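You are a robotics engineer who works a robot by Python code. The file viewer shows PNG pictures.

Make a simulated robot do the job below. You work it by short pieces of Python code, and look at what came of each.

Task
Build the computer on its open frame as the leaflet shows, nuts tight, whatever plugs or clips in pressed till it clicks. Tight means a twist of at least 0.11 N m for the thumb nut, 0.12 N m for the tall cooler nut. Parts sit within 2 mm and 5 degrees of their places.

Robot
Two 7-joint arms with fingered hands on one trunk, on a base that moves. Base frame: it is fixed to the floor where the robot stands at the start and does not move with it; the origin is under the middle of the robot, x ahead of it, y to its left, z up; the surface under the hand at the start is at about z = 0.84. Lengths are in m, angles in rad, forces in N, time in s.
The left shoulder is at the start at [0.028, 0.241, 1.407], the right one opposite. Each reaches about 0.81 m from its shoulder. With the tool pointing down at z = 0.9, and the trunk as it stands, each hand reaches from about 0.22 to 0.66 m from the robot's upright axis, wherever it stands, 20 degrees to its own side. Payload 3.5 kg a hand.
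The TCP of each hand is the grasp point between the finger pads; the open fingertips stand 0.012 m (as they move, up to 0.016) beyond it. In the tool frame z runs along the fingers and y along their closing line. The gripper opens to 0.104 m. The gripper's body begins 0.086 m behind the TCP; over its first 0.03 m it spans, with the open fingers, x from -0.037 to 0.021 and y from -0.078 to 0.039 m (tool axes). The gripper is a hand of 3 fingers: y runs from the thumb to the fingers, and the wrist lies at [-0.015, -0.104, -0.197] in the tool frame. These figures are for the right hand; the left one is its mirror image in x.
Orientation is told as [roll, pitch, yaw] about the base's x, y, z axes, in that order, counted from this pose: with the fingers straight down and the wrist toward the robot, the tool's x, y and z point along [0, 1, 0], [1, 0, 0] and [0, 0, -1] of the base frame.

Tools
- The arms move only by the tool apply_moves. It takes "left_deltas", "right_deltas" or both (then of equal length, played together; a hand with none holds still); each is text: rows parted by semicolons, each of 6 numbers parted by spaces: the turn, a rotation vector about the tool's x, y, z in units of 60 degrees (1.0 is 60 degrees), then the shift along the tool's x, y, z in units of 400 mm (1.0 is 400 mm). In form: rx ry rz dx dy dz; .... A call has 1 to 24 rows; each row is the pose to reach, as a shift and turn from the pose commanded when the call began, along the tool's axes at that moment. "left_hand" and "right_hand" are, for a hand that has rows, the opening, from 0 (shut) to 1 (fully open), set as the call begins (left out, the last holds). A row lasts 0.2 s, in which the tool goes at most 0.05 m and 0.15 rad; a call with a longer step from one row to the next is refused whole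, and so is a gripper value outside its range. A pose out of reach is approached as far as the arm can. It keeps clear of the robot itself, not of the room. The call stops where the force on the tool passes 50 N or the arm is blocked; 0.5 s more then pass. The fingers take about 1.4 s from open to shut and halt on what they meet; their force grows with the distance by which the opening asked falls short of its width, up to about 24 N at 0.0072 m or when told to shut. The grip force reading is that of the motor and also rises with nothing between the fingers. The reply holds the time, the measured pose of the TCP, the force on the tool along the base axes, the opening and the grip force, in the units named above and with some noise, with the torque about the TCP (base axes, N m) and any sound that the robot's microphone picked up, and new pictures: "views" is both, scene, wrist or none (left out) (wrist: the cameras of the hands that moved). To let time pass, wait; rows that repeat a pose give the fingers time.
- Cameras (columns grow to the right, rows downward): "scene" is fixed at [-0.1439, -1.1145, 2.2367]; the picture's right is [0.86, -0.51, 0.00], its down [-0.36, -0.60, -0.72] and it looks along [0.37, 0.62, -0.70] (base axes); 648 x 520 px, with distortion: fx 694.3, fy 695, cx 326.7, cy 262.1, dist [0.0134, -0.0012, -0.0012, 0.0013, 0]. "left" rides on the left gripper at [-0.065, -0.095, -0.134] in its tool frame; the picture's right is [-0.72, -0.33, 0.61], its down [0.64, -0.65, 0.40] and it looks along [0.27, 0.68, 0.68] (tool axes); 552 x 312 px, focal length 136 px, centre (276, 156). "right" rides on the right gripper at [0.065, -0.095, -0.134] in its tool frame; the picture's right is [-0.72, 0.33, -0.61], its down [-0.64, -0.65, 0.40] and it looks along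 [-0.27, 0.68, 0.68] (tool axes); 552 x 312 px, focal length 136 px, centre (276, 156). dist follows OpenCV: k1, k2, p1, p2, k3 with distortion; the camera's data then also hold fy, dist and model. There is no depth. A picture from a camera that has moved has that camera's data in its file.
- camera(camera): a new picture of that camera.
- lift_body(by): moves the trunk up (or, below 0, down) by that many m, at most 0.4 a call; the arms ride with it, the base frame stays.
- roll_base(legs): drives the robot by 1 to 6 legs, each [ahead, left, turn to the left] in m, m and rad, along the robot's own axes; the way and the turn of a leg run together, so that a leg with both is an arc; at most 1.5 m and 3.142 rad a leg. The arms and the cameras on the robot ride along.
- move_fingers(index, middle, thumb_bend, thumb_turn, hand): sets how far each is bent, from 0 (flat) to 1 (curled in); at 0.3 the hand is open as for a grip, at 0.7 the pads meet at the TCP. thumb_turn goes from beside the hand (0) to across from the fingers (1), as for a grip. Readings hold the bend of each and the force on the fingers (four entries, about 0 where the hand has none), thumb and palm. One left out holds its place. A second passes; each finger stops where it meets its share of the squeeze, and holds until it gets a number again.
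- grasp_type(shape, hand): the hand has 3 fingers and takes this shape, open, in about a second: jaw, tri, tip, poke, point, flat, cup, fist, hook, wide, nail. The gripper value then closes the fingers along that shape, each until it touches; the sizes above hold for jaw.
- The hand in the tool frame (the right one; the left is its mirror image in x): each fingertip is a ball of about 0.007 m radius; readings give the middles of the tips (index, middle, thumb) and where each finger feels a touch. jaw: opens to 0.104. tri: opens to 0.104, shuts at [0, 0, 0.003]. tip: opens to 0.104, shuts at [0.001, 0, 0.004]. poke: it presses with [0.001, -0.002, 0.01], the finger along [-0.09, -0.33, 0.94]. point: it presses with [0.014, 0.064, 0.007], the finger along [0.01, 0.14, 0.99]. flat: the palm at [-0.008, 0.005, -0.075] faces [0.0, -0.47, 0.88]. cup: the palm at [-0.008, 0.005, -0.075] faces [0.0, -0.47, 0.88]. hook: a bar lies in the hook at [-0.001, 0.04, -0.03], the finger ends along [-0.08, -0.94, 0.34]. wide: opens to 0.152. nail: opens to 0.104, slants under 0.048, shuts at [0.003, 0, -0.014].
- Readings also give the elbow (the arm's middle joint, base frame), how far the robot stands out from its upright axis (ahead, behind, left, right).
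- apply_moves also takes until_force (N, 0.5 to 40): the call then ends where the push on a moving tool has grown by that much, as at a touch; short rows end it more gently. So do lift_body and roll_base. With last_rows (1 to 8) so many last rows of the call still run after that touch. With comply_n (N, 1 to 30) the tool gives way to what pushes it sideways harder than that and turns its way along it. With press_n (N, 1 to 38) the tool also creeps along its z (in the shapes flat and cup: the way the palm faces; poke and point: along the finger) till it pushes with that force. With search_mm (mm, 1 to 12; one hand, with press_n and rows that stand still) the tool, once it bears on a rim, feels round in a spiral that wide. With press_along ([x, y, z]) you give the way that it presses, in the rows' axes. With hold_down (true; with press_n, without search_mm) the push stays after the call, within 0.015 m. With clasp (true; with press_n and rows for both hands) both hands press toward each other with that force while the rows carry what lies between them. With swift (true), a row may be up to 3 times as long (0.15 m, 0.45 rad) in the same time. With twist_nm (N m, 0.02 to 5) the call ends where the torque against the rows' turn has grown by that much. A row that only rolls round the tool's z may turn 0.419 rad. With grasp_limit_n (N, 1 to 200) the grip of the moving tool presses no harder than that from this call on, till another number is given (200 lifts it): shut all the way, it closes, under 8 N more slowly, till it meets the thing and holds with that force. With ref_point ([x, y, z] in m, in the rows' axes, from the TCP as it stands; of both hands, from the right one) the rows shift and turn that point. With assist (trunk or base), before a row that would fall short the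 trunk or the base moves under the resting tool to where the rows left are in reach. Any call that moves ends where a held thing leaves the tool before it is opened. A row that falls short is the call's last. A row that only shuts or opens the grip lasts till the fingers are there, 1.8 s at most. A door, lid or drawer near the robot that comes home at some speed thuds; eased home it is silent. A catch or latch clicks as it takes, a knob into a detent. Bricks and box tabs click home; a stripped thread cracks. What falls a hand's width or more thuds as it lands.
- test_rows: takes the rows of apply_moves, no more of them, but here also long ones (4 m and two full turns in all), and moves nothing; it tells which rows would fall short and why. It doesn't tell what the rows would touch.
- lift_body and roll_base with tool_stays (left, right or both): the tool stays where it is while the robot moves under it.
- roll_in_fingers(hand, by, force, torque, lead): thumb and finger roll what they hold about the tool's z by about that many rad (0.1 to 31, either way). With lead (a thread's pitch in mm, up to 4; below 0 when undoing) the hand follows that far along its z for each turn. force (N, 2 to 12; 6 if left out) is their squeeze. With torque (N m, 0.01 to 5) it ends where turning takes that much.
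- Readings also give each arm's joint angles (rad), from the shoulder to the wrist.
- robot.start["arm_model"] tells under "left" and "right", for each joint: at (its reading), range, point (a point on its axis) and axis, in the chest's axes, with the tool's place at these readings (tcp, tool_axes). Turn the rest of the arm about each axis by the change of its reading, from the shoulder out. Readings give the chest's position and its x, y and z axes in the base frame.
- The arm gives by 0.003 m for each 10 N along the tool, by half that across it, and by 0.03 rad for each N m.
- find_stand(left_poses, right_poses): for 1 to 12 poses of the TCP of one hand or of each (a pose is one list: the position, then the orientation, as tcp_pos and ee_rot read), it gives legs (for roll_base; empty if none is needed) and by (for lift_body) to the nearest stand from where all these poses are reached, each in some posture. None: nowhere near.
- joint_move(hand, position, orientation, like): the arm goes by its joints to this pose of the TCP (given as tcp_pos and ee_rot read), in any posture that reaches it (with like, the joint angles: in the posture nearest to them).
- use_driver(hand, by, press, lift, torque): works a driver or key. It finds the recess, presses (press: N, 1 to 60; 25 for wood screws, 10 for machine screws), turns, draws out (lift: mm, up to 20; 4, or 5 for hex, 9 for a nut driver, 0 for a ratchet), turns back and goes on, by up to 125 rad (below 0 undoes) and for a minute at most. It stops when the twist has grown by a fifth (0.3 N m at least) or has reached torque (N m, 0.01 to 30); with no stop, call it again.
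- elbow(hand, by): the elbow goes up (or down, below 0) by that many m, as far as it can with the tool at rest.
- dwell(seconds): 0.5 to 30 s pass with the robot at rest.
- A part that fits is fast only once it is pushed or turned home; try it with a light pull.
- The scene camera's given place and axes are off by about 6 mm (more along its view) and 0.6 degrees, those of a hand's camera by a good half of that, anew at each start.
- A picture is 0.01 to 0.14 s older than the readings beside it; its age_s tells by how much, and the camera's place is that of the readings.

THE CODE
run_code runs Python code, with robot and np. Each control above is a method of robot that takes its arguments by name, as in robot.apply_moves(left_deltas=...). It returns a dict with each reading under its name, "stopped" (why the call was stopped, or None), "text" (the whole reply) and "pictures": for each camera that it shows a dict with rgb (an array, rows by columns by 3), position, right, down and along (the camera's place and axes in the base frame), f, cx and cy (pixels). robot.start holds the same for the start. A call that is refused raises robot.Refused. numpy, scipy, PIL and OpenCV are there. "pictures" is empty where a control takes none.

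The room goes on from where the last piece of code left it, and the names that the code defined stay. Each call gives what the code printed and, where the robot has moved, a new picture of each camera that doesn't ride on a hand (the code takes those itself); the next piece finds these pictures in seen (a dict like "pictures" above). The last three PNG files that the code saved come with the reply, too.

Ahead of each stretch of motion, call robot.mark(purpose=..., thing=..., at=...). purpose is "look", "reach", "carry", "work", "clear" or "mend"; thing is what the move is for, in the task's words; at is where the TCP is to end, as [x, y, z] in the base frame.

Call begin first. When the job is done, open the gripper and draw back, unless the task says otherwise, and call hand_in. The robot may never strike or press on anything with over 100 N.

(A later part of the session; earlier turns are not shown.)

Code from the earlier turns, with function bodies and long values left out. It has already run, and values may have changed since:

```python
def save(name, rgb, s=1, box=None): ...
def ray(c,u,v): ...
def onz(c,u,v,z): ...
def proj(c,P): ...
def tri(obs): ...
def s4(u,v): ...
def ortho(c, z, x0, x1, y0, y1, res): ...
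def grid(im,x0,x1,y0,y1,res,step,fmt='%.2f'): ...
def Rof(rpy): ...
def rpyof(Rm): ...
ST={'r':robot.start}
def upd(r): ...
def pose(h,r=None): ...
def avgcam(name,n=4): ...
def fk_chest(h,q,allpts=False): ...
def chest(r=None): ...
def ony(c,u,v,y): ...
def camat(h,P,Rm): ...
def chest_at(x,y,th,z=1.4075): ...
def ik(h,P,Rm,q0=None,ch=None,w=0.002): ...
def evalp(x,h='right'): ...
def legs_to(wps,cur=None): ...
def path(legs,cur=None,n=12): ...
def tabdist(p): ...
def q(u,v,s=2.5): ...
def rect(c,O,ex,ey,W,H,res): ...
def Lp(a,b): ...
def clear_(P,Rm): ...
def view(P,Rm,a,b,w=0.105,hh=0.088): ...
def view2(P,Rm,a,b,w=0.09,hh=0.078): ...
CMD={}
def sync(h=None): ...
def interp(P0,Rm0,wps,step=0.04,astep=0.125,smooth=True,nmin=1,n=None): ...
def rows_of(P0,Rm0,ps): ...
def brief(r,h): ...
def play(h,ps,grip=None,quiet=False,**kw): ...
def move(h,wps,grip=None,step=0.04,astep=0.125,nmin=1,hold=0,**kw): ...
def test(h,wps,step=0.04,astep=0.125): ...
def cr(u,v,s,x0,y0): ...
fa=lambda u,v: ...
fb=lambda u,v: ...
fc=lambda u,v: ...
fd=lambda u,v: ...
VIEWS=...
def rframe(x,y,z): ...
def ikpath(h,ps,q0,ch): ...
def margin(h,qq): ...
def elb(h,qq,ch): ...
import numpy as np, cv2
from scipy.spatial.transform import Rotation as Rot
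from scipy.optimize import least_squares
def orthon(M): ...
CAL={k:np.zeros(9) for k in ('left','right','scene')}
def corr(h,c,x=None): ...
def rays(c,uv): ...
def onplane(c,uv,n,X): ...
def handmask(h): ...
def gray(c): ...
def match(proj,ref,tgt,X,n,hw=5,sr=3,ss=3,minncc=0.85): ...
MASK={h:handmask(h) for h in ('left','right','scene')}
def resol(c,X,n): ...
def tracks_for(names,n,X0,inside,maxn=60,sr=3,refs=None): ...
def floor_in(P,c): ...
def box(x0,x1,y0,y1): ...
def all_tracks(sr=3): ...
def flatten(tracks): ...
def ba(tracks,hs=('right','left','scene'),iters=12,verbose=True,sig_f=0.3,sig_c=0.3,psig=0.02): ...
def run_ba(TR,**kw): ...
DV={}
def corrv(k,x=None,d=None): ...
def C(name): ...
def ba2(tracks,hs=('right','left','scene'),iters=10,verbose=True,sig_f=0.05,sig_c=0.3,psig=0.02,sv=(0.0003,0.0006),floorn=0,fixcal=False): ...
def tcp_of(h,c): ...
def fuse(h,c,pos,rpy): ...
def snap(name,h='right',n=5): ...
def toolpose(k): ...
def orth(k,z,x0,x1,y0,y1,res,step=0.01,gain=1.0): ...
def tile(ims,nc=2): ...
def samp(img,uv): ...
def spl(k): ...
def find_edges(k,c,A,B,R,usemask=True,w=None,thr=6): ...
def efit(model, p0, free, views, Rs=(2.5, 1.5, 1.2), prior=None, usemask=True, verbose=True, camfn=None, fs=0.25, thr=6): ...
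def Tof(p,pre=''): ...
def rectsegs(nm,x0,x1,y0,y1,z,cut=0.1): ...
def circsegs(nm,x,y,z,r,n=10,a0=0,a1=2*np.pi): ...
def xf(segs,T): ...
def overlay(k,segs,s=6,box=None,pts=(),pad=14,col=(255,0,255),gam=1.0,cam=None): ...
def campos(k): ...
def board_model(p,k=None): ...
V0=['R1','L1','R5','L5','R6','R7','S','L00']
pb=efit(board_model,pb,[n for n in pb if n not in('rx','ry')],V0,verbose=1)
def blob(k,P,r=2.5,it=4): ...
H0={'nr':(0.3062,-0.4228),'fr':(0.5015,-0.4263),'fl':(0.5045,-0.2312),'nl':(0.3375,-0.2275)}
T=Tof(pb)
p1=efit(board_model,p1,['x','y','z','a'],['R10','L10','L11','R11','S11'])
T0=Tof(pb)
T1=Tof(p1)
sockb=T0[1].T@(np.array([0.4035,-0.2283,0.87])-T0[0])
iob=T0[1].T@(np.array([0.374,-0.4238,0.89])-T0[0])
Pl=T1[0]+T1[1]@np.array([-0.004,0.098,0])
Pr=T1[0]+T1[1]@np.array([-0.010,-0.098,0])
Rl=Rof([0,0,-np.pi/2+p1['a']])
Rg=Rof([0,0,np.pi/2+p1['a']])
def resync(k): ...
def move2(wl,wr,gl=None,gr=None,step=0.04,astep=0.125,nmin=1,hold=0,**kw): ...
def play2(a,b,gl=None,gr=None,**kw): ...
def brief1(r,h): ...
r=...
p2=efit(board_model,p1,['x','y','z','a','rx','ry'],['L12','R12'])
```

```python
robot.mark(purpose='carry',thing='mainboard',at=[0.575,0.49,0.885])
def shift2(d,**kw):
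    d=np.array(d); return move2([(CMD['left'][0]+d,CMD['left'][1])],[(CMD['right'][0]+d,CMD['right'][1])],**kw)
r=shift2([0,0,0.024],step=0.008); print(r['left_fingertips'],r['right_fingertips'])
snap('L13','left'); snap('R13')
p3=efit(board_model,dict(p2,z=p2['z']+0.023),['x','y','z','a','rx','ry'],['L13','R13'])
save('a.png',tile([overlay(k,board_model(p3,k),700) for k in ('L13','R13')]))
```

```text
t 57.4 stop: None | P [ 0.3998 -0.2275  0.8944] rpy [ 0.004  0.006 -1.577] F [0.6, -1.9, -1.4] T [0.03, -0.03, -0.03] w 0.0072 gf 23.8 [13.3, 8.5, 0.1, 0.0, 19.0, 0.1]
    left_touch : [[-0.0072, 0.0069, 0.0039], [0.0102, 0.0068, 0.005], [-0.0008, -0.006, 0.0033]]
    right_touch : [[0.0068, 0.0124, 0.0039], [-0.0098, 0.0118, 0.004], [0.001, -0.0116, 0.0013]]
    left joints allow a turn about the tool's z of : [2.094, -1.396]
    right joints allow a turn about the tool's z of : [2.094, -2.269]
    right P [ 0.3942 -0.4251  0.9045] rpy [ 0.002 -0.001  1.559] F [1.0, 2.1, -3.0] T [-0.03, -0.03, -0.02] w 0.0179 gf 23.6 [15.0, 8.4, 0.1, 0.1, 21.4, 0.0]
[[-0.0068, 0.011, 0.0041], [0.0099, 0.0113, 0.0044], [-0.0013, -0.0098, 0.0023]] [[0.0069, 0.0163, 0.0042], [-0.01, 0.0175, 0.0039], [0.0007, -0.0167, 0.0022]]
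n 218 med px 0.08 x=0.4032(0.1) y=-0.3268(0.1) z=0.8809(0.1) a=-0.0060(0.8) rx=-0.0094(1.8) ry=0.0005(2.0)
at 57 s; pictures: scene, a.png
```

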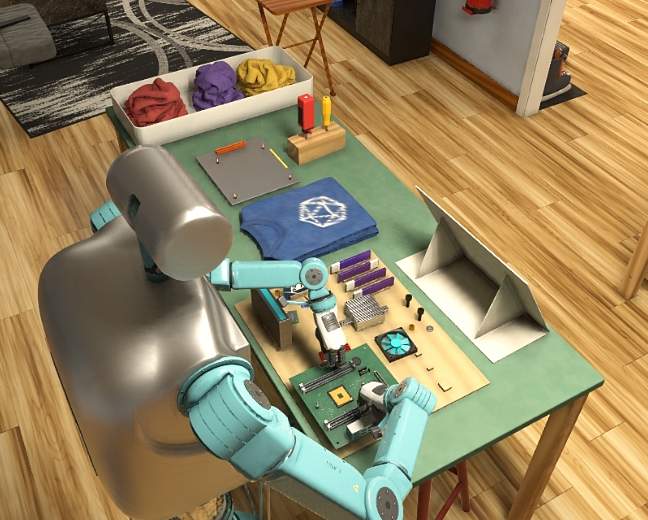

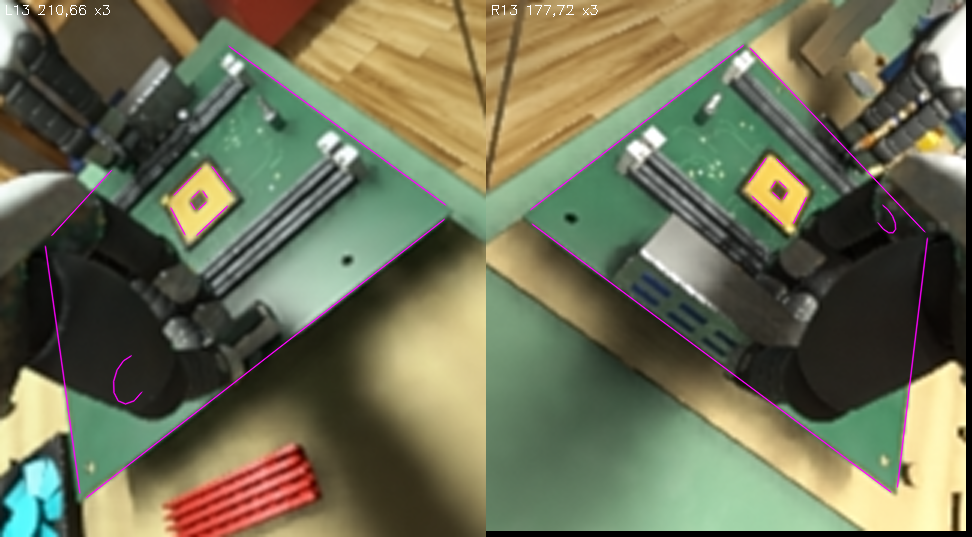

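```python
r=shift2([0.06,0,0.125],step=0.025)
if not r['stopped']:
    lg=legs_to([(0.045,0.588,0.0)]); print(lg)
    r=upd(robot.roll_base(legs=lg)); brief(r,'left'); brief1(r,'right'); print(r['robot x, y, heading']); sync()
    snap('L14','left'); snap('R14')
    save('l.png',VIEWS['L14'][1]['rgb'],2.5); save('r.png',VIEWS['R14'][1]['rgb'],2.5)
```

```text
t 59.1 stop: None | P [ 0.4607 -0.2278  1.0219] rpy [ 0.004  0.006 -1.579] F [0.1, -1.5, -1.2] T [0.03, -0.02, -0.02] w 0.0068 gf 24.1 [12.7, 9.0, 0.0, 0.0, 20.0, 0.0]
    left_touch : [[-0.0067, 0.006, 0.0045], [0.0121, 0.007, 0.004], [0.0002, -0.0059, 0.0042]]
    right_touch : [[0.0076, 0.0119, 0.0045], [-0.0101, 0.0122, 0.0038], [0.001, -0.0114, 0.0024]]
    left joints allow a turn about the tool's z of : [2.094, -2.094]
    right joints allow a turn about the tool's z of : [2.443, -2.094]
    right P [ 0.4528 -0.4244  1.0307] rpy [ 0.004 -0.001  1.559] F [0.4, -0.1, -3.2] T [-0.01, -0.02, -0.03] w 0.0177 gf 24.2 [14.7, 8.2, 0.1, 0.0, 21.9, 0.0]
[[0.03789418217485707, 0.916040110071946, 0.007000000000000117]]
t 63.5 stop: stopped in leg 1: the held thing left the tool; the commanded pose is now the measured one | P [0.492  0.3926 1.0216] rpy [ 0.004  0.006 -1.576] F [-0.1, 0.2, 0.2] T [0.05, -0.03, -0.01] w 0.0 gf 24.3 [0.1, 0.0, 0.0, 0.0, 0.0, 0.0]
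    right_touch : [[0.0061, 0.0147, 0.0041], [-0.0106, 0.0131, 0.004], [0.0019, -0.0114, 0.0018]]
    stopped in leg 1 : the held thing left the tool; the commanded pose is now the measured one
    right P [0.4849 0.1957 1.0285] rpy [0.007 0.021 1.562] F [-0.2, -0.7, -6.0] T [-0.29, 0.05, 0.02] w 0.0177 gf 24.2 [17.2, 9.6, 0.0, 0.0, 25.5, 0.1]
[0.0303, 0.2911, -0.006]
at 63 s; pictures: scene, l.png, r.png
```

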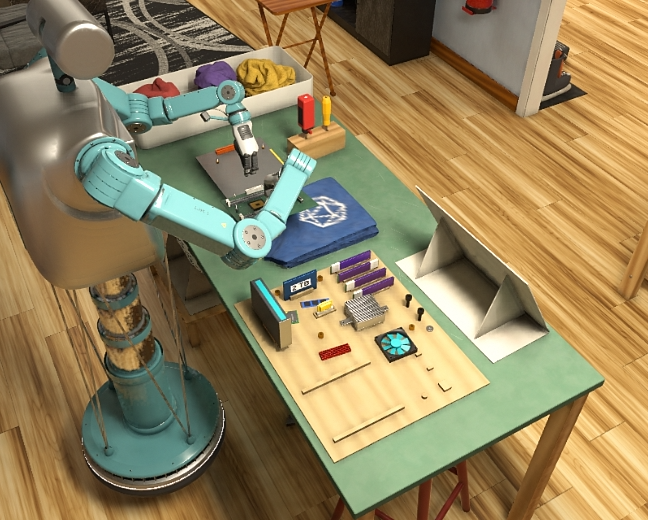

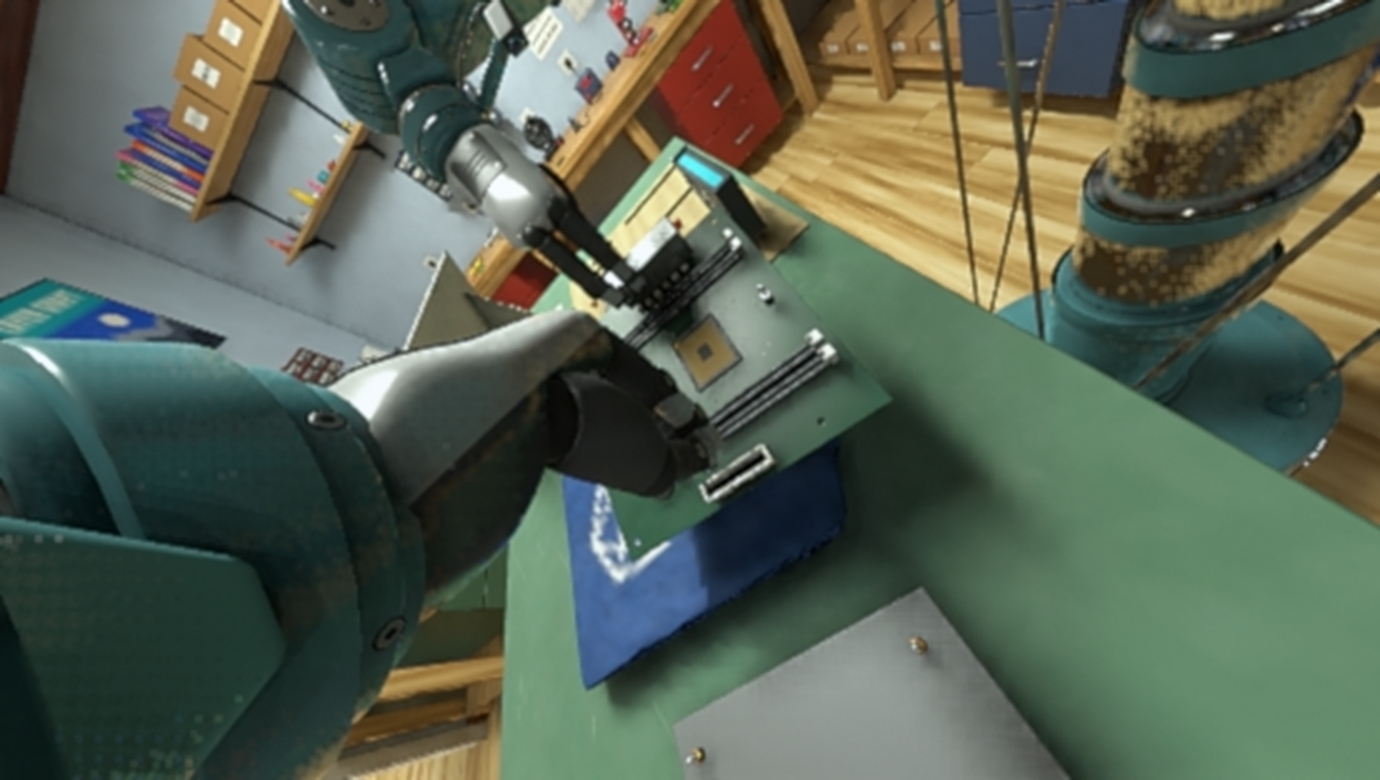

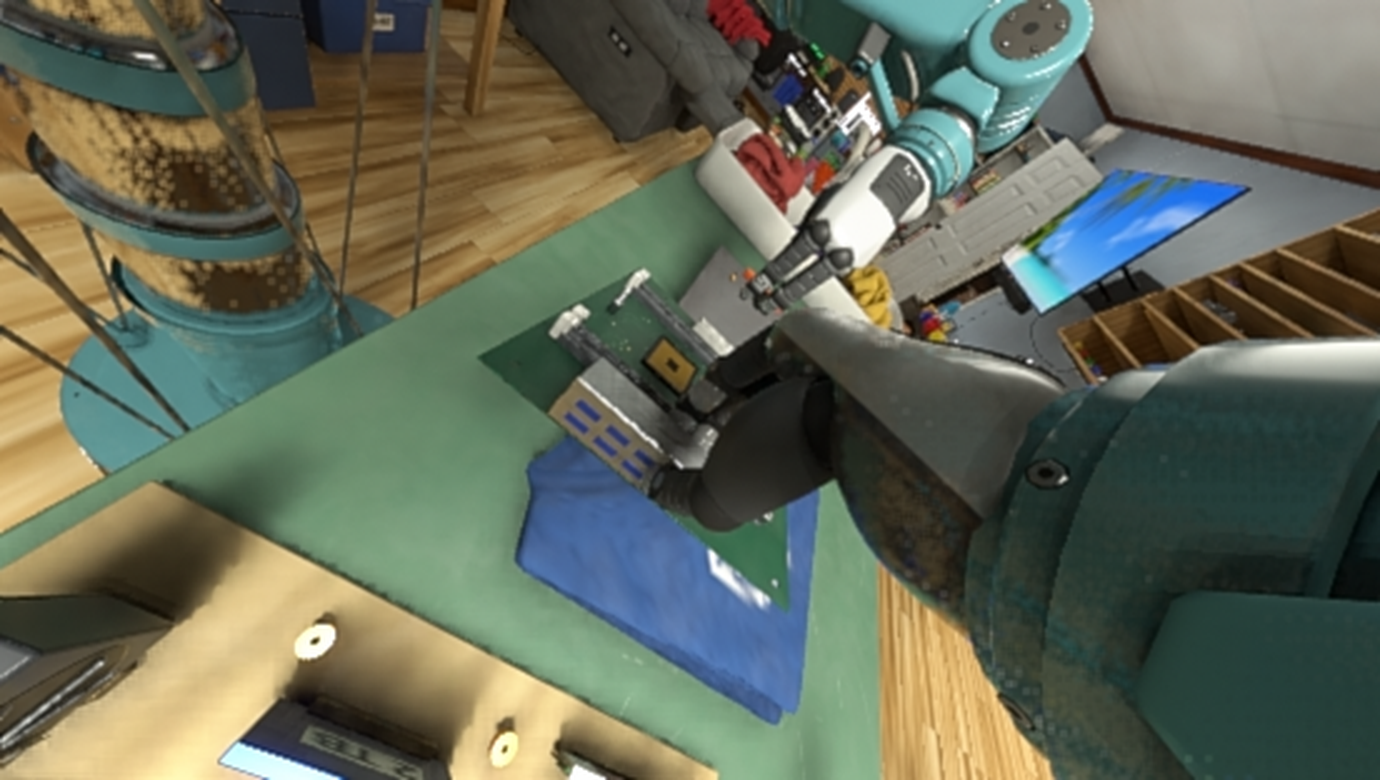

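```python
snap('S14','scene')
for rx0 in (-0.25,-0.33):
    Pt=toolpose('R14')[0]; Rb=Rot.from_euler('x',rx0).as_matrix(); cen=Pt+[0,0,-0.003]+Rb@np.array([0.009,0.098,-0.020])
    p4=efit(board_model,dict(p3,x=cen[0],y=cen[1],z=cen[2],rx=rx0),['x','y','z','a','rx','ry'],['L14','R14'],Rs=(6,4,2.5,1.5,1.2))
def inpart(k,p):
    P,Rm=toolpose(k); T=Tof(p); h=VIEWS[k][0]; return np.array([T[1].T@(P+Rm@np.array(t)-T[0]) for t in VIEWS[k][1]['reading'][h+'_fingertips']])*1e3
print(inpart('R12',p2).round(1),'\n',inpart('R13',p3).round(1),'\n',inpart('R14',p4).round(1)); print(inpart('L12',p2).round(1),'\n',inpart('L13',p3).round(1))
save('a.png',tile([overlay(k,board_model(p4,k),700) for k in ('L14','R14')]))
save('b.png',tile([orth(k,0.853,0.32,0.52,-0.25,-0.12,0.0004,0.02) for k in ('S','L10','L11','S11','L12','L13','S14','R13')],4))
```

```text
n 191 med px 0.138 x=0.5014(0.1) y=0.2844(0.1) z=0.9804(0.2) a=-0.0689(1.2) rx=-0.2623(1.9) ry=-0.0263(2.7)
n 174 med px 0.212 x=0.5003(0.1) y=0.2802(0.1) z=0.9722(0.3) a=-0.0632(1.5) rx=-0.3603(1.5) ry=-0.0182(3.4)
[[ -15.8  -82.2   17.8]
 [   1.2  -81.9   18.9]
 [  -9.9 -115.4   20.7]] 
 [[ -15.8  -82.2   18.7]
 [   1.1  -81.1   19. ]
 [  -9.8 -115.3   20.4]] 
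 [[ -16.5  -81.9   24.6]
 [   0.8  -82.3   24.3]
 [  -9.9 -114.    15.7]]
[[-10.6  87.8  10. ]
 [  6.1  87.5   9.8]
 [ -5.  108.6  11.9]] 
 [[-10.3  87.8  10.5]
 [  6.4  87.5  10.3]
 [ -4.8 108.6  12.6]]
at 63 s; pictures: a.png, b.png
```

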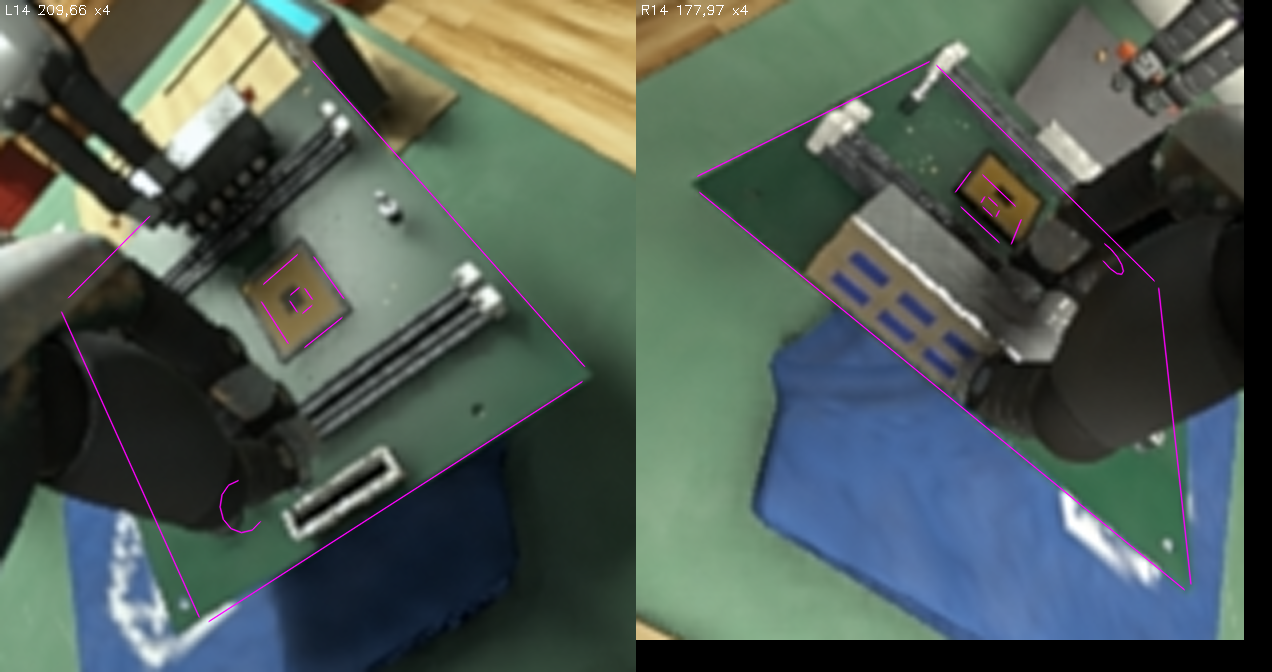

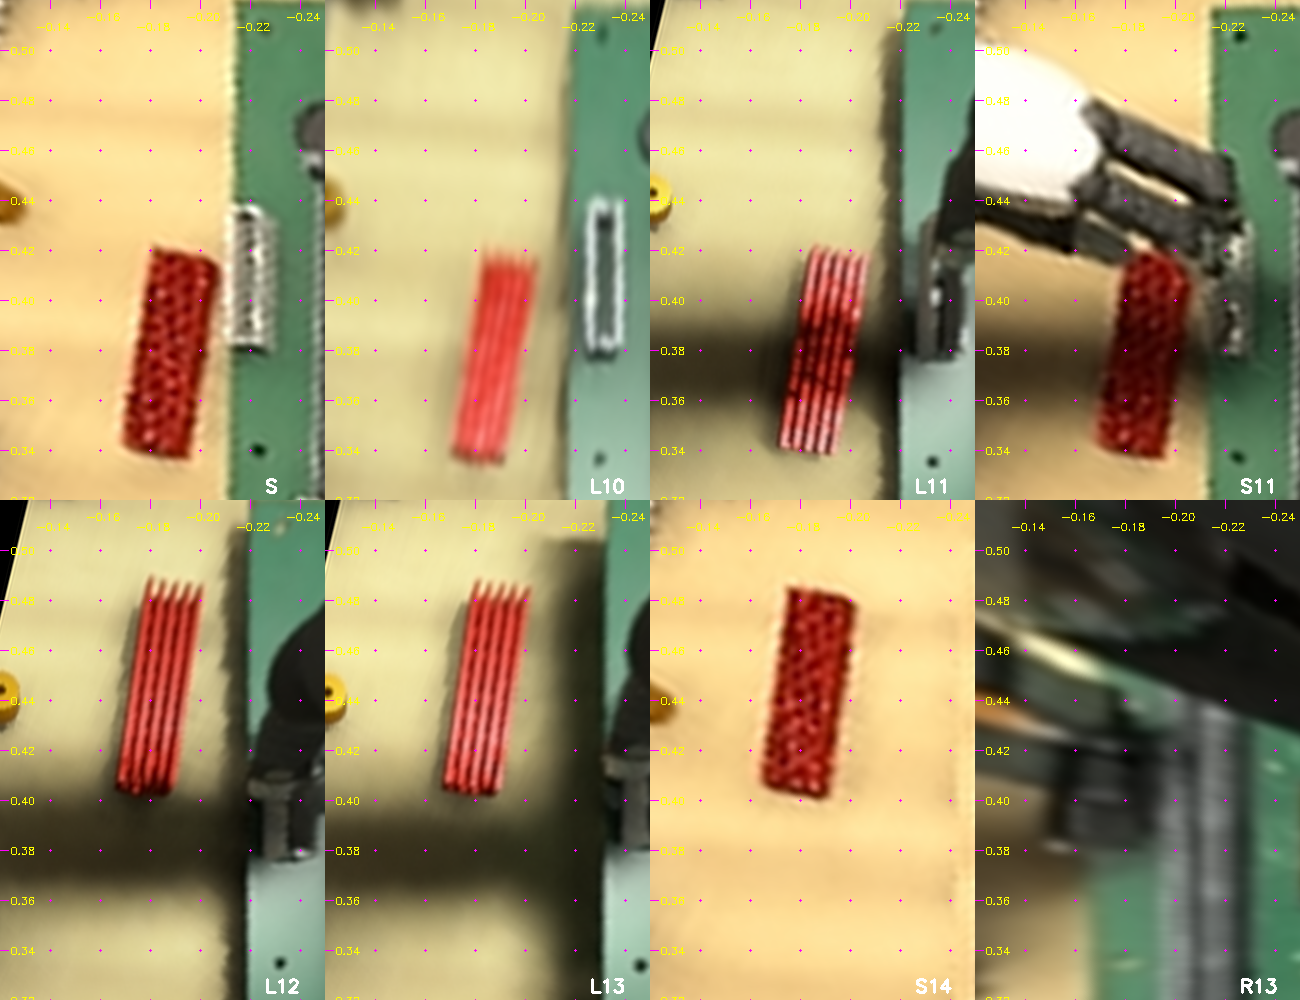

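```python
p4=efit(board_model,dict(p3,x=0.5014,y=0.2844,z=0.9804,a=-0.069,rx=-0.262,ry=-0.026),['x','y','z','a','rx','ry'],['L14','R14'])
for k in ('L14','R14'): efit(board_model,p4,['x','y','z'],[k])
print(inpart('R14',p4).round(1))
T4=Tof(p4); Rl4=T4[1]@Rot.from_euler('x',-0.05).as_matrix()@Rof([0,0,-np.pi/2]); Pl4=T4[0]+T4[1]@np.array([-0.004,0.0983,0.0103]); n4=T4[1][:,2]
print(Pl4,rpyof(Rl4))
resync('L14')
robot.mark(purpose='mend',thing='mainboard',at=Pl4.tolist())
r=move('left',[(Pl4+n4*0.022,Rl4)],grip=0.19,step=0.015,astep=0.09)
snap('L15','left'); snap('R15')
p5=efit(board_model,p4,['x','y','z','a','rx','ry'],['L15','R15'])
pL=efit(board_model,p5,['x','y','z'],['L15'])
print(inpart('L15',p5).round(1),'\n',inpart('L15',pL).round(1))
save('a.png',tile([overlay(k,board_model(p5,k),700) for k in ('L15','R15')]))
```

```text
n 191 med px 0.138 x=0.5014(0.1) y=0.2844(0.1) z=0.9804(0.2) a=-0.0689(1.2) rx=-0.2623(1.9) ry=-0.0263(2.7)
n 90 med px 0.131 x=0.5013(0.2) y=0.2845(0.3) z=0.9806(0.6)
n 102 med px 0.143 x=0.5014(0.1) y=0.2844(0.3) z=0.9804(0.4)
[[ -16.6  -81.3   23.6]
 [   0.6  -81.6   23.3]
 [  -9.8 -114.    17.9]]
[0.5045 0.382  0.9648] [ 0.0276 -0.3122 -1.6482]
t 64.8 stop: None | P [0.5036 0.3891 0.9858] rpy [ 0.026 -0.312 -1.65 ] F [0.5, -0.3, 0.6] T [0.03, 0.02, 0.01] w 0.0188 gf 0.1 [0.0, 0.0, 0.0, 0.0, 0.0, 0.1]
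    right_touch : [[0.0064, 0.0148, 0.004], [-0.0109, 0.013, 0.0039], [0.0006, -0.0104, 0.0025]]
    left joints allow a turn about the tool's z of : [0.873, -1.92]
n 201 med px 0.171 x=0.4986(0.1) y=0.2865(0.2) z=0.9811(0.1) a=-0.0359(1.1) rx=-0.2678(2.0) ry=-0.0236(2.3)
n 95 med px 0.232 x=0.4987(0.3) y=0.2863(0.7) z=0.9810(0.6)
[[ -4.   80.4  28.1]
 [ 12.9  80.5  28.1]
 [  2.8 114.8  28.2]] 
 [[ -4.   80.5  28.2]
 [ 12.9  80.6  28.2]
 [  2.8 114.9  28.3]]
at 65 s; pictures: scene, a.png
```

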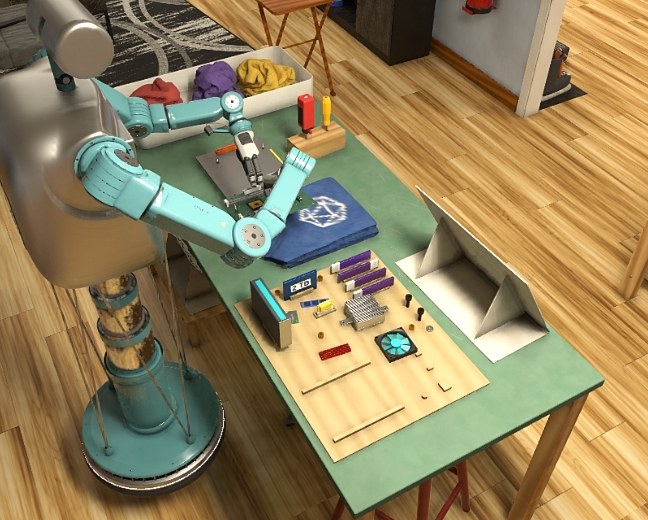

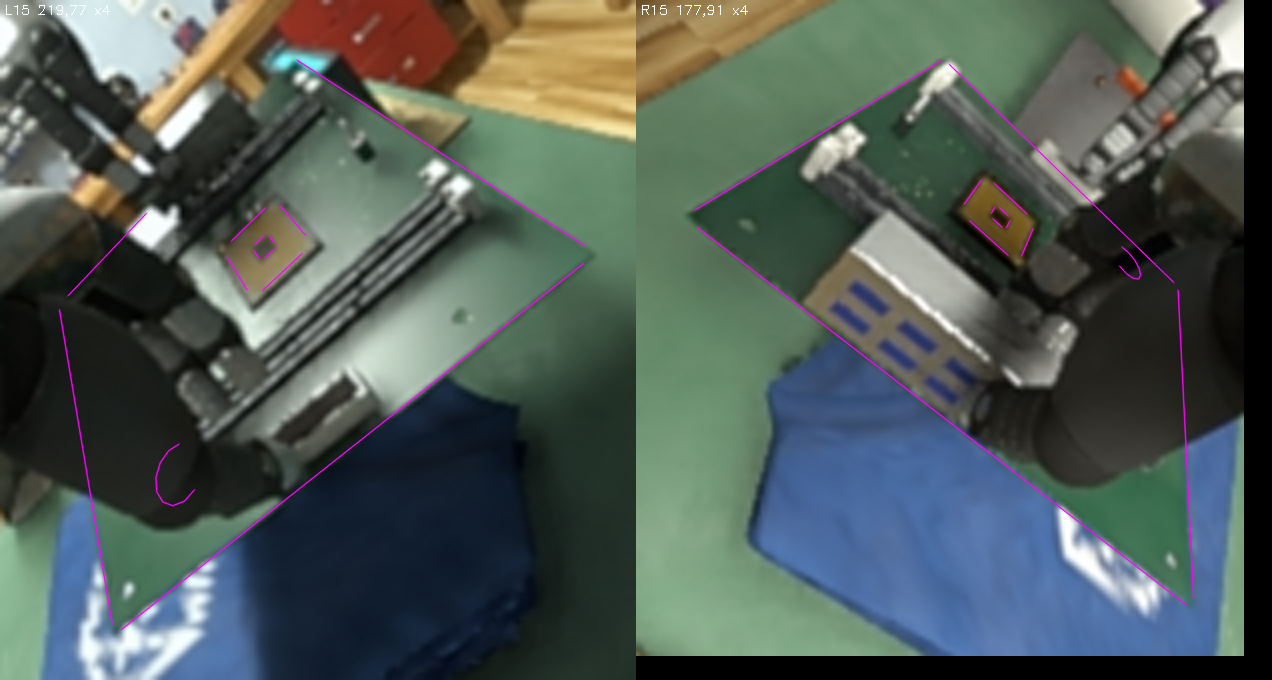

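```python
T5=Tof(p5); Rl5=T5[1]@Rot.from_euler('x',-0.05).as_matrix()@Rof([0,0,-np.pi/2]); Pl5=T5[0]+T5[1]@np.array([-0.0045,0.0985,0.0102])
r=move('left',[(Pl5,Rl5)],step=0.011)
snap('L16','left'); snap('R16')
p6=efit(board_model,p5,['x','y','z','a','rx','ry'],['L16','R16'])
ip=inpart('L16',p6); print(ip.round(1))
if ip[:,2].max()<8.6 and abs(ip[0,1]+ip[2,1]-196)<6:
    r=move('left',[CMD['left']],grip=0)
    snap('L17','left'); snap('R17')
    p7=efit(board_model,p6,['x','y','z','a','rx','ry'],['L17','R17']); print(inpart('L17',p7).round(1)); brief1(r,'right')
```

```text
t 65.8 stop: None | P [0.4974 0.3873 0.9637] rpy [ 0.023 -0.32  -1.615] F [0.6, 0.4, 0.1] T [0.0, 0.0, -0.02] w 0.0188 gf 0.0 [0.1, 0.2, 0.0, 0.0, 0.0, 0.0]
    right_touch : [[0.0083, 0.0133, 0.0036], [-0.0108, 0.0135, 0.004], [0.0001, -0.0108, 0.0031]]
    left joints allow a turn about the tool's z of : [0.873, -1.745]
n 152 med px 0.374 x=0.4974(0.2) y=0.2832(0.2) z=0.9817(0.2) a=-0.0270(1.9) rx=-0.2820(2.6) ry=-0.0200(3.3)
[[ -9.4  86.4   7.5]
 [  7.5  86.9   7.6]
 [ -3.4 121.    7.9]]
at 66 s; pictures: scene
```

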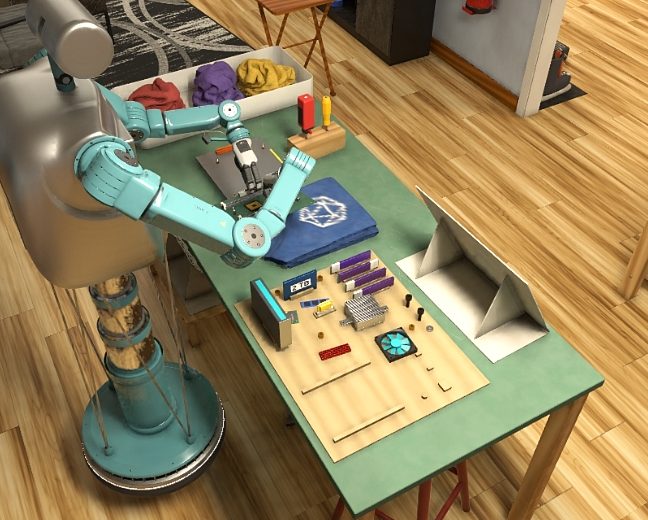

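```python
snap('L16','left'); snap('R16')
p6=efit(board_model,p5,['x','y','z','a','rx','ry'],['L16','R16'],Rs=(5,3,2,1.2))
pR=efit(board_model,p5,['x','y','z','a','rx','ry'],['R16'],Rs=(5,3,2,1.2))
pL=efit(board_model,p5,['x','y','z','a','rx','ry'],['L16'],Rs=(5,3,2,1.2))
print(inpart('L16',p6).round(1),'\n',inpart('L16',pL).round(1),'\n',inpart('L16',pR).round(1))
save('a.png',tile([overlay(k,board_model(p6,k),750) for k in ('L16','R16')]))
```

```text
n 147 med px 0.318 x=0.4976(0.2) y=0.2827(0.2) z=0.9818(0.2) a=-0.0276(1.9) rx=-0.2808(2.5) ry=-0.0170(3.0)
n 102 med px 0.323 x=0.4919(0.3) y=0.2927(0.4) z=0.9772(0.5) a=-0.0257(4.3) rx=-0.2126(4.2) ry=-0.1664(9.3)
n 69 med px 0.34 x=0.4978(0.3) y=0.2836(0.9) z=0.9794(0.4) a=-0.0568(5.4) rx=-0.2388(6.8) ry=0.0155(7.4)
[[ -9.6  86.9   7.4]
 [  7.3  87.4   7.6]
 [ -3.6 121.5   7.8]] 
 [[-11.7  85.5   5.4]
 [  5.2  86.4   6.3]
 [ -6.4 120.2   4.5]] 
 [[ -5.2  76.6   4.5]
 [ 11.5  77.6   2.2]
 [ -0.6 111.2   1.7]]
at 66 s; pictures: a.png
```

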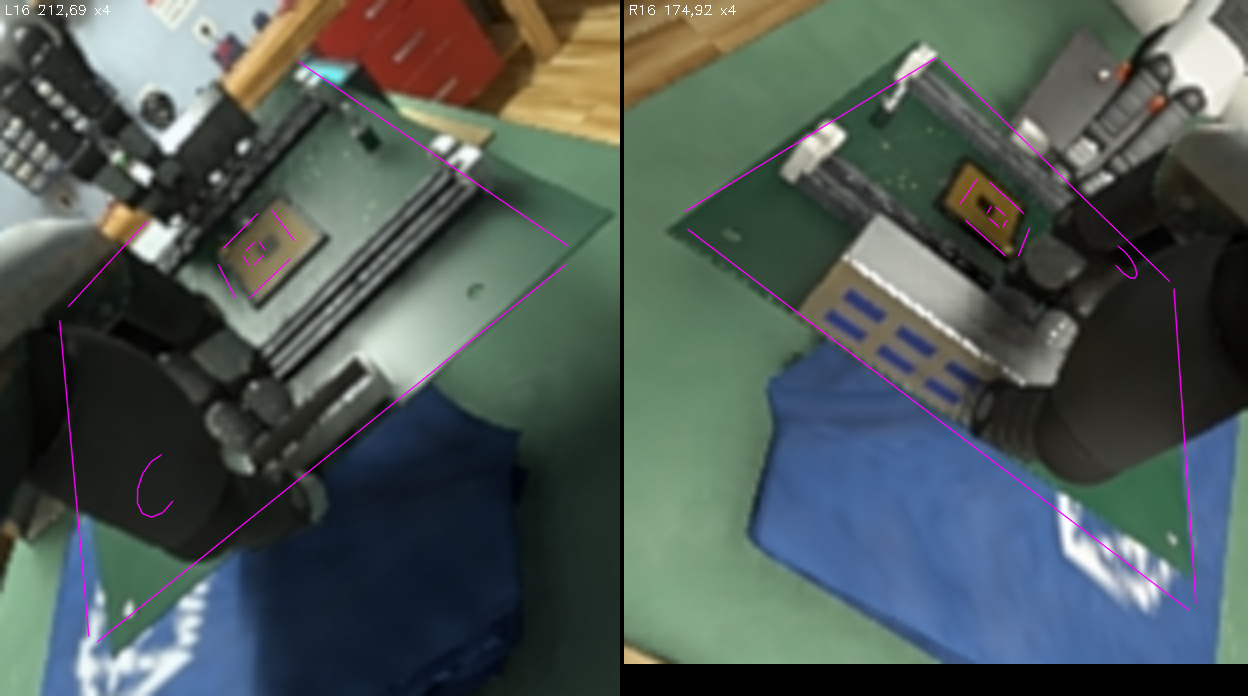

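```python
def pfit(p,free,obs):
    def f(x):
        pp=dict(p); pp.update(zip(free,x)); T=Tof(pp)
        return np.concatenate([proj(C(k),T[0]+T[1]@np.array(X))[0]-u for k,X,u in obs])
    s=least_squares(f,[p[n] for n in free],x_scale=1e-3); pp=dict(p); pp.update(zip(free,s.x)); print('pfit res',s.fun.round(1)); return pp
P6=['x','y','z','a','rx','ry']
ob=[('L16',(-.11,.11,0),cr(612,215,4,212,69)),('L16',(.11,.11,0),cr(115,652,4,212,69)),('L16',(-.03,.004,.004),cr(268,245,4,212,69)),
    ('R16',(-.11,-.11,0),cr(43,231,4,174,92)),('R16',(.11,-.11,0),cr(566,575,4,174,92)),('R16',(-.03,.004,.004),cr(363,205,4,174,92))]
p6=efit(board_model,pfit(p5,P6,ob),P6,['L16','R16'])
print(inpart('L16',p6).round(1),'\n',inpart('R16',p6).round(1)); print(ST['r']['right_fingertips'],ST['r']['right_finger forces'],ST['r']['right_wrist_force'],ST['r']['right_ft_torque'],ST['r']['right_bend'])
```

```text
pfit res [ 0.8 -0.5 -0.1  1.8 -0.   0.3 -0.7 -0.4  0.8  1.9 -0.3  0.2]
n 214 med px 0.173 x=0.4907(0.1) y=0.2874(0.2) z=0.9802(0.1) a=0.0428(1.1) rx=-0.2697(1.8) ry=-0.0116(2.0)
[[  3.3  82.3   6.7]
 [ 20.2  81.6   6.6]
 [ 11.7 116.4   6.5]] 
 [[ -16.7  -81.1   24.1]
 [   1.8  -81.2   22.7]
 [ -10.1 -114.1   18. ]]
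[[0.0078, 0.0172, 0.0041], [-0.0107, 0.0177, 0.0051], [-0.0004, -0.0159, 0.0018]] [16.1, 10.8, 0.0, 0.0, 25.6, 0.1] [0.3, 0.4, -5.9] [-0.36, -0.02, -0.01] [0.62, 0.61, 0.62, 1.0]
at 66 s; pictures: none, as the robot has not moved
```

```python
r=move('left',[CMD['left']],grip=0); brief1(r,'right')
snap('L17','left'); snap('R17')
best=None
def multifit(model,p,free,views,starts,**kw):
    best=None
    for s_ in starts:
        pp=efit(model,dict(p,**{k:p[k]+v for k,v in s_.items()}),free,views,verbose=False,**kw); sc_=0
        for k in views:
            c=C(k)
            for sg in model(pp,k).values():
                t,uv=find_edges(k,c,sg[0],sg[1],1.0)
                if len(t): sc_+=np.exp(-(np.linalg.norm(uv-proj(c,sg[0]+t[:,None]*(sg[1]-sg[0])),axis=1)/0.35)**2).sum()
        if best is None or sc_>best[0]: best=(sc_,pp)
    print('score',round(best[0],1)); return efit(model,best[1],free,views,Rs=(1.2,))
p7=multifit(board_model,p6,P6,['L17','R17'],[dict(a=d,x=-0.095*d) for d in (0,0.03,-0.03,-0.06)])
print(inpart('L17',p7).round(1),'\n',inpart('R17',p7).round(1))
save('a.png',tile([overlay(k,board_model(p7,k),750) for k in ('L17','R17')]))
```

```text
t 67.0 stop: None | P [0.4971 0.3876 0.9637] rpy [ 0.023 -0.32  -1.615] F [-0.5, -1.9, 1.1] T [-0.01, 0.02, 0.08] w 0.0061 gf 23.7 [16.8, 8.7, 0.0, 0.0, 25.7, 0.0]
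    left_mean force : [-0.02, -0.38, 0.53]
    left_touch : [[-0.0081, 0.0076, 0.0043], [0.0099, 0.0056, 0.0039], [-0.001, -0.0049, 0.0043]]
    right_mean force : [-0.05, 0.64, -5.73]
    right_touch : [[0.0079, 0.0131, 0.0039], [-0.011, 0.014, 0.0045], [0.0002, -0.0117, 0.0029]]
    left joints allow a turn about the tool's z of : [0.873, -1.745]
    right P [0.4836 0.1981 1.0285] rpy [0.006 0.022 1.564] F [-0.5, 1.2, -5.4] T [-0.36, 0.01, 0.02] w 0.0177 gf 23.7 [16.0, 11.0, 0.0, 0.1, 24.2, 0.0]
score 131.9
n 212 med px 0.18 x=0.4903(0.1) y=0.2873(0.2) z=0.9800(0.1) a=0.0488(1.1) rx=-0.2700(1.8) ry=-0.0101(1.9)
[[  2.1  88.3   7.9]
 [ 20.3  87.6   6.6]
 [ 10.7 109.2   6.7]] 
 [[ -16.8  -81.5   22.3]
 [   1.7  -80.9   22.8]
 [ -10.4 -113.7   18.1]]
at 67 s; pictures: scene, a.png
```

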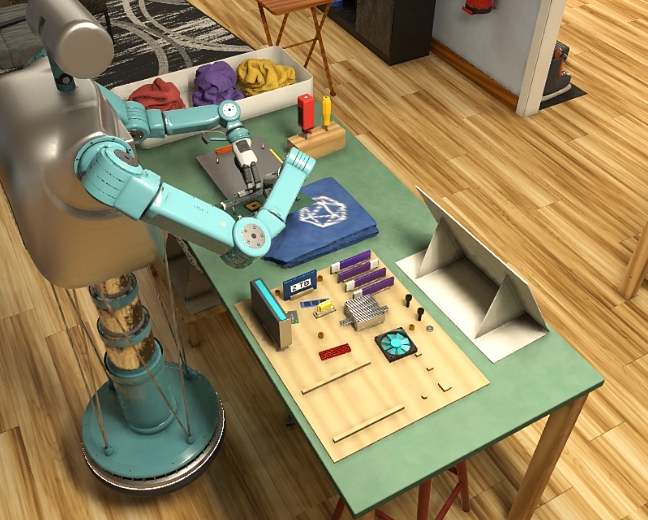

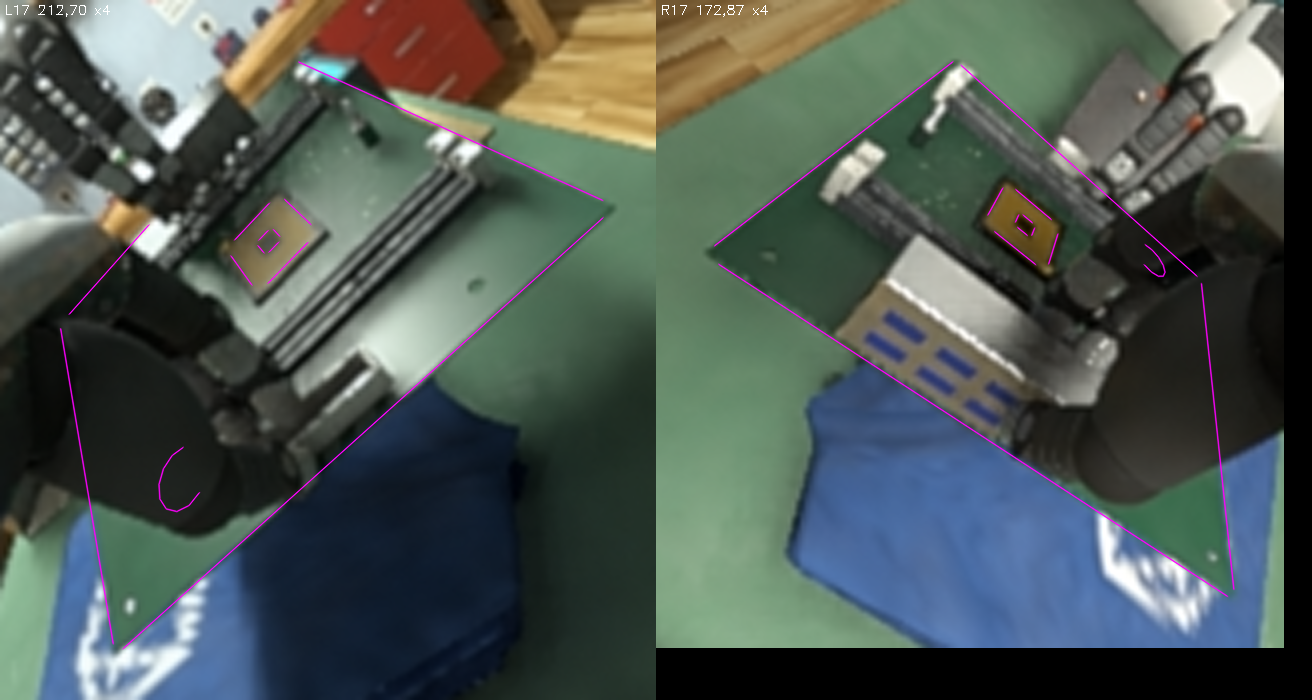

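```python
def frame_model(p,k=None):
    o=rectsegs('f',-p['hx'],p['hx'],-p['hy'],p['hy'],0,0.02); return xf(o,Tof(p))
pf=dict(x=0.58,y=0.605,z=0.858,a=0,hx=0.12,hy=0.145)
save('a.png',tile([overlay(k,frame_model(pf),700,pad=10) for k in ('L14','L15','L17','R00')]))
c=C('L14'); st=[np.array([0.485,0.493,0.862]),np.array([0.681,0.493,0.862])]
save('b.png',tile([overlay(k,{},24,pts=[s_+[0,0,z] for z in (-0.01,0,0.01)],pad=10) for k in ('L14','L15','R00','S') for s_ in st if 0<proj(C(k),s_)[0,0]<C(k)['rgb'].shape[1] and 0<proj(C(k),s_)[0,1]<C(k)['rgb'].shape[0]],3))
```

```text
at 67 s; pictures: a.png, b.png
```

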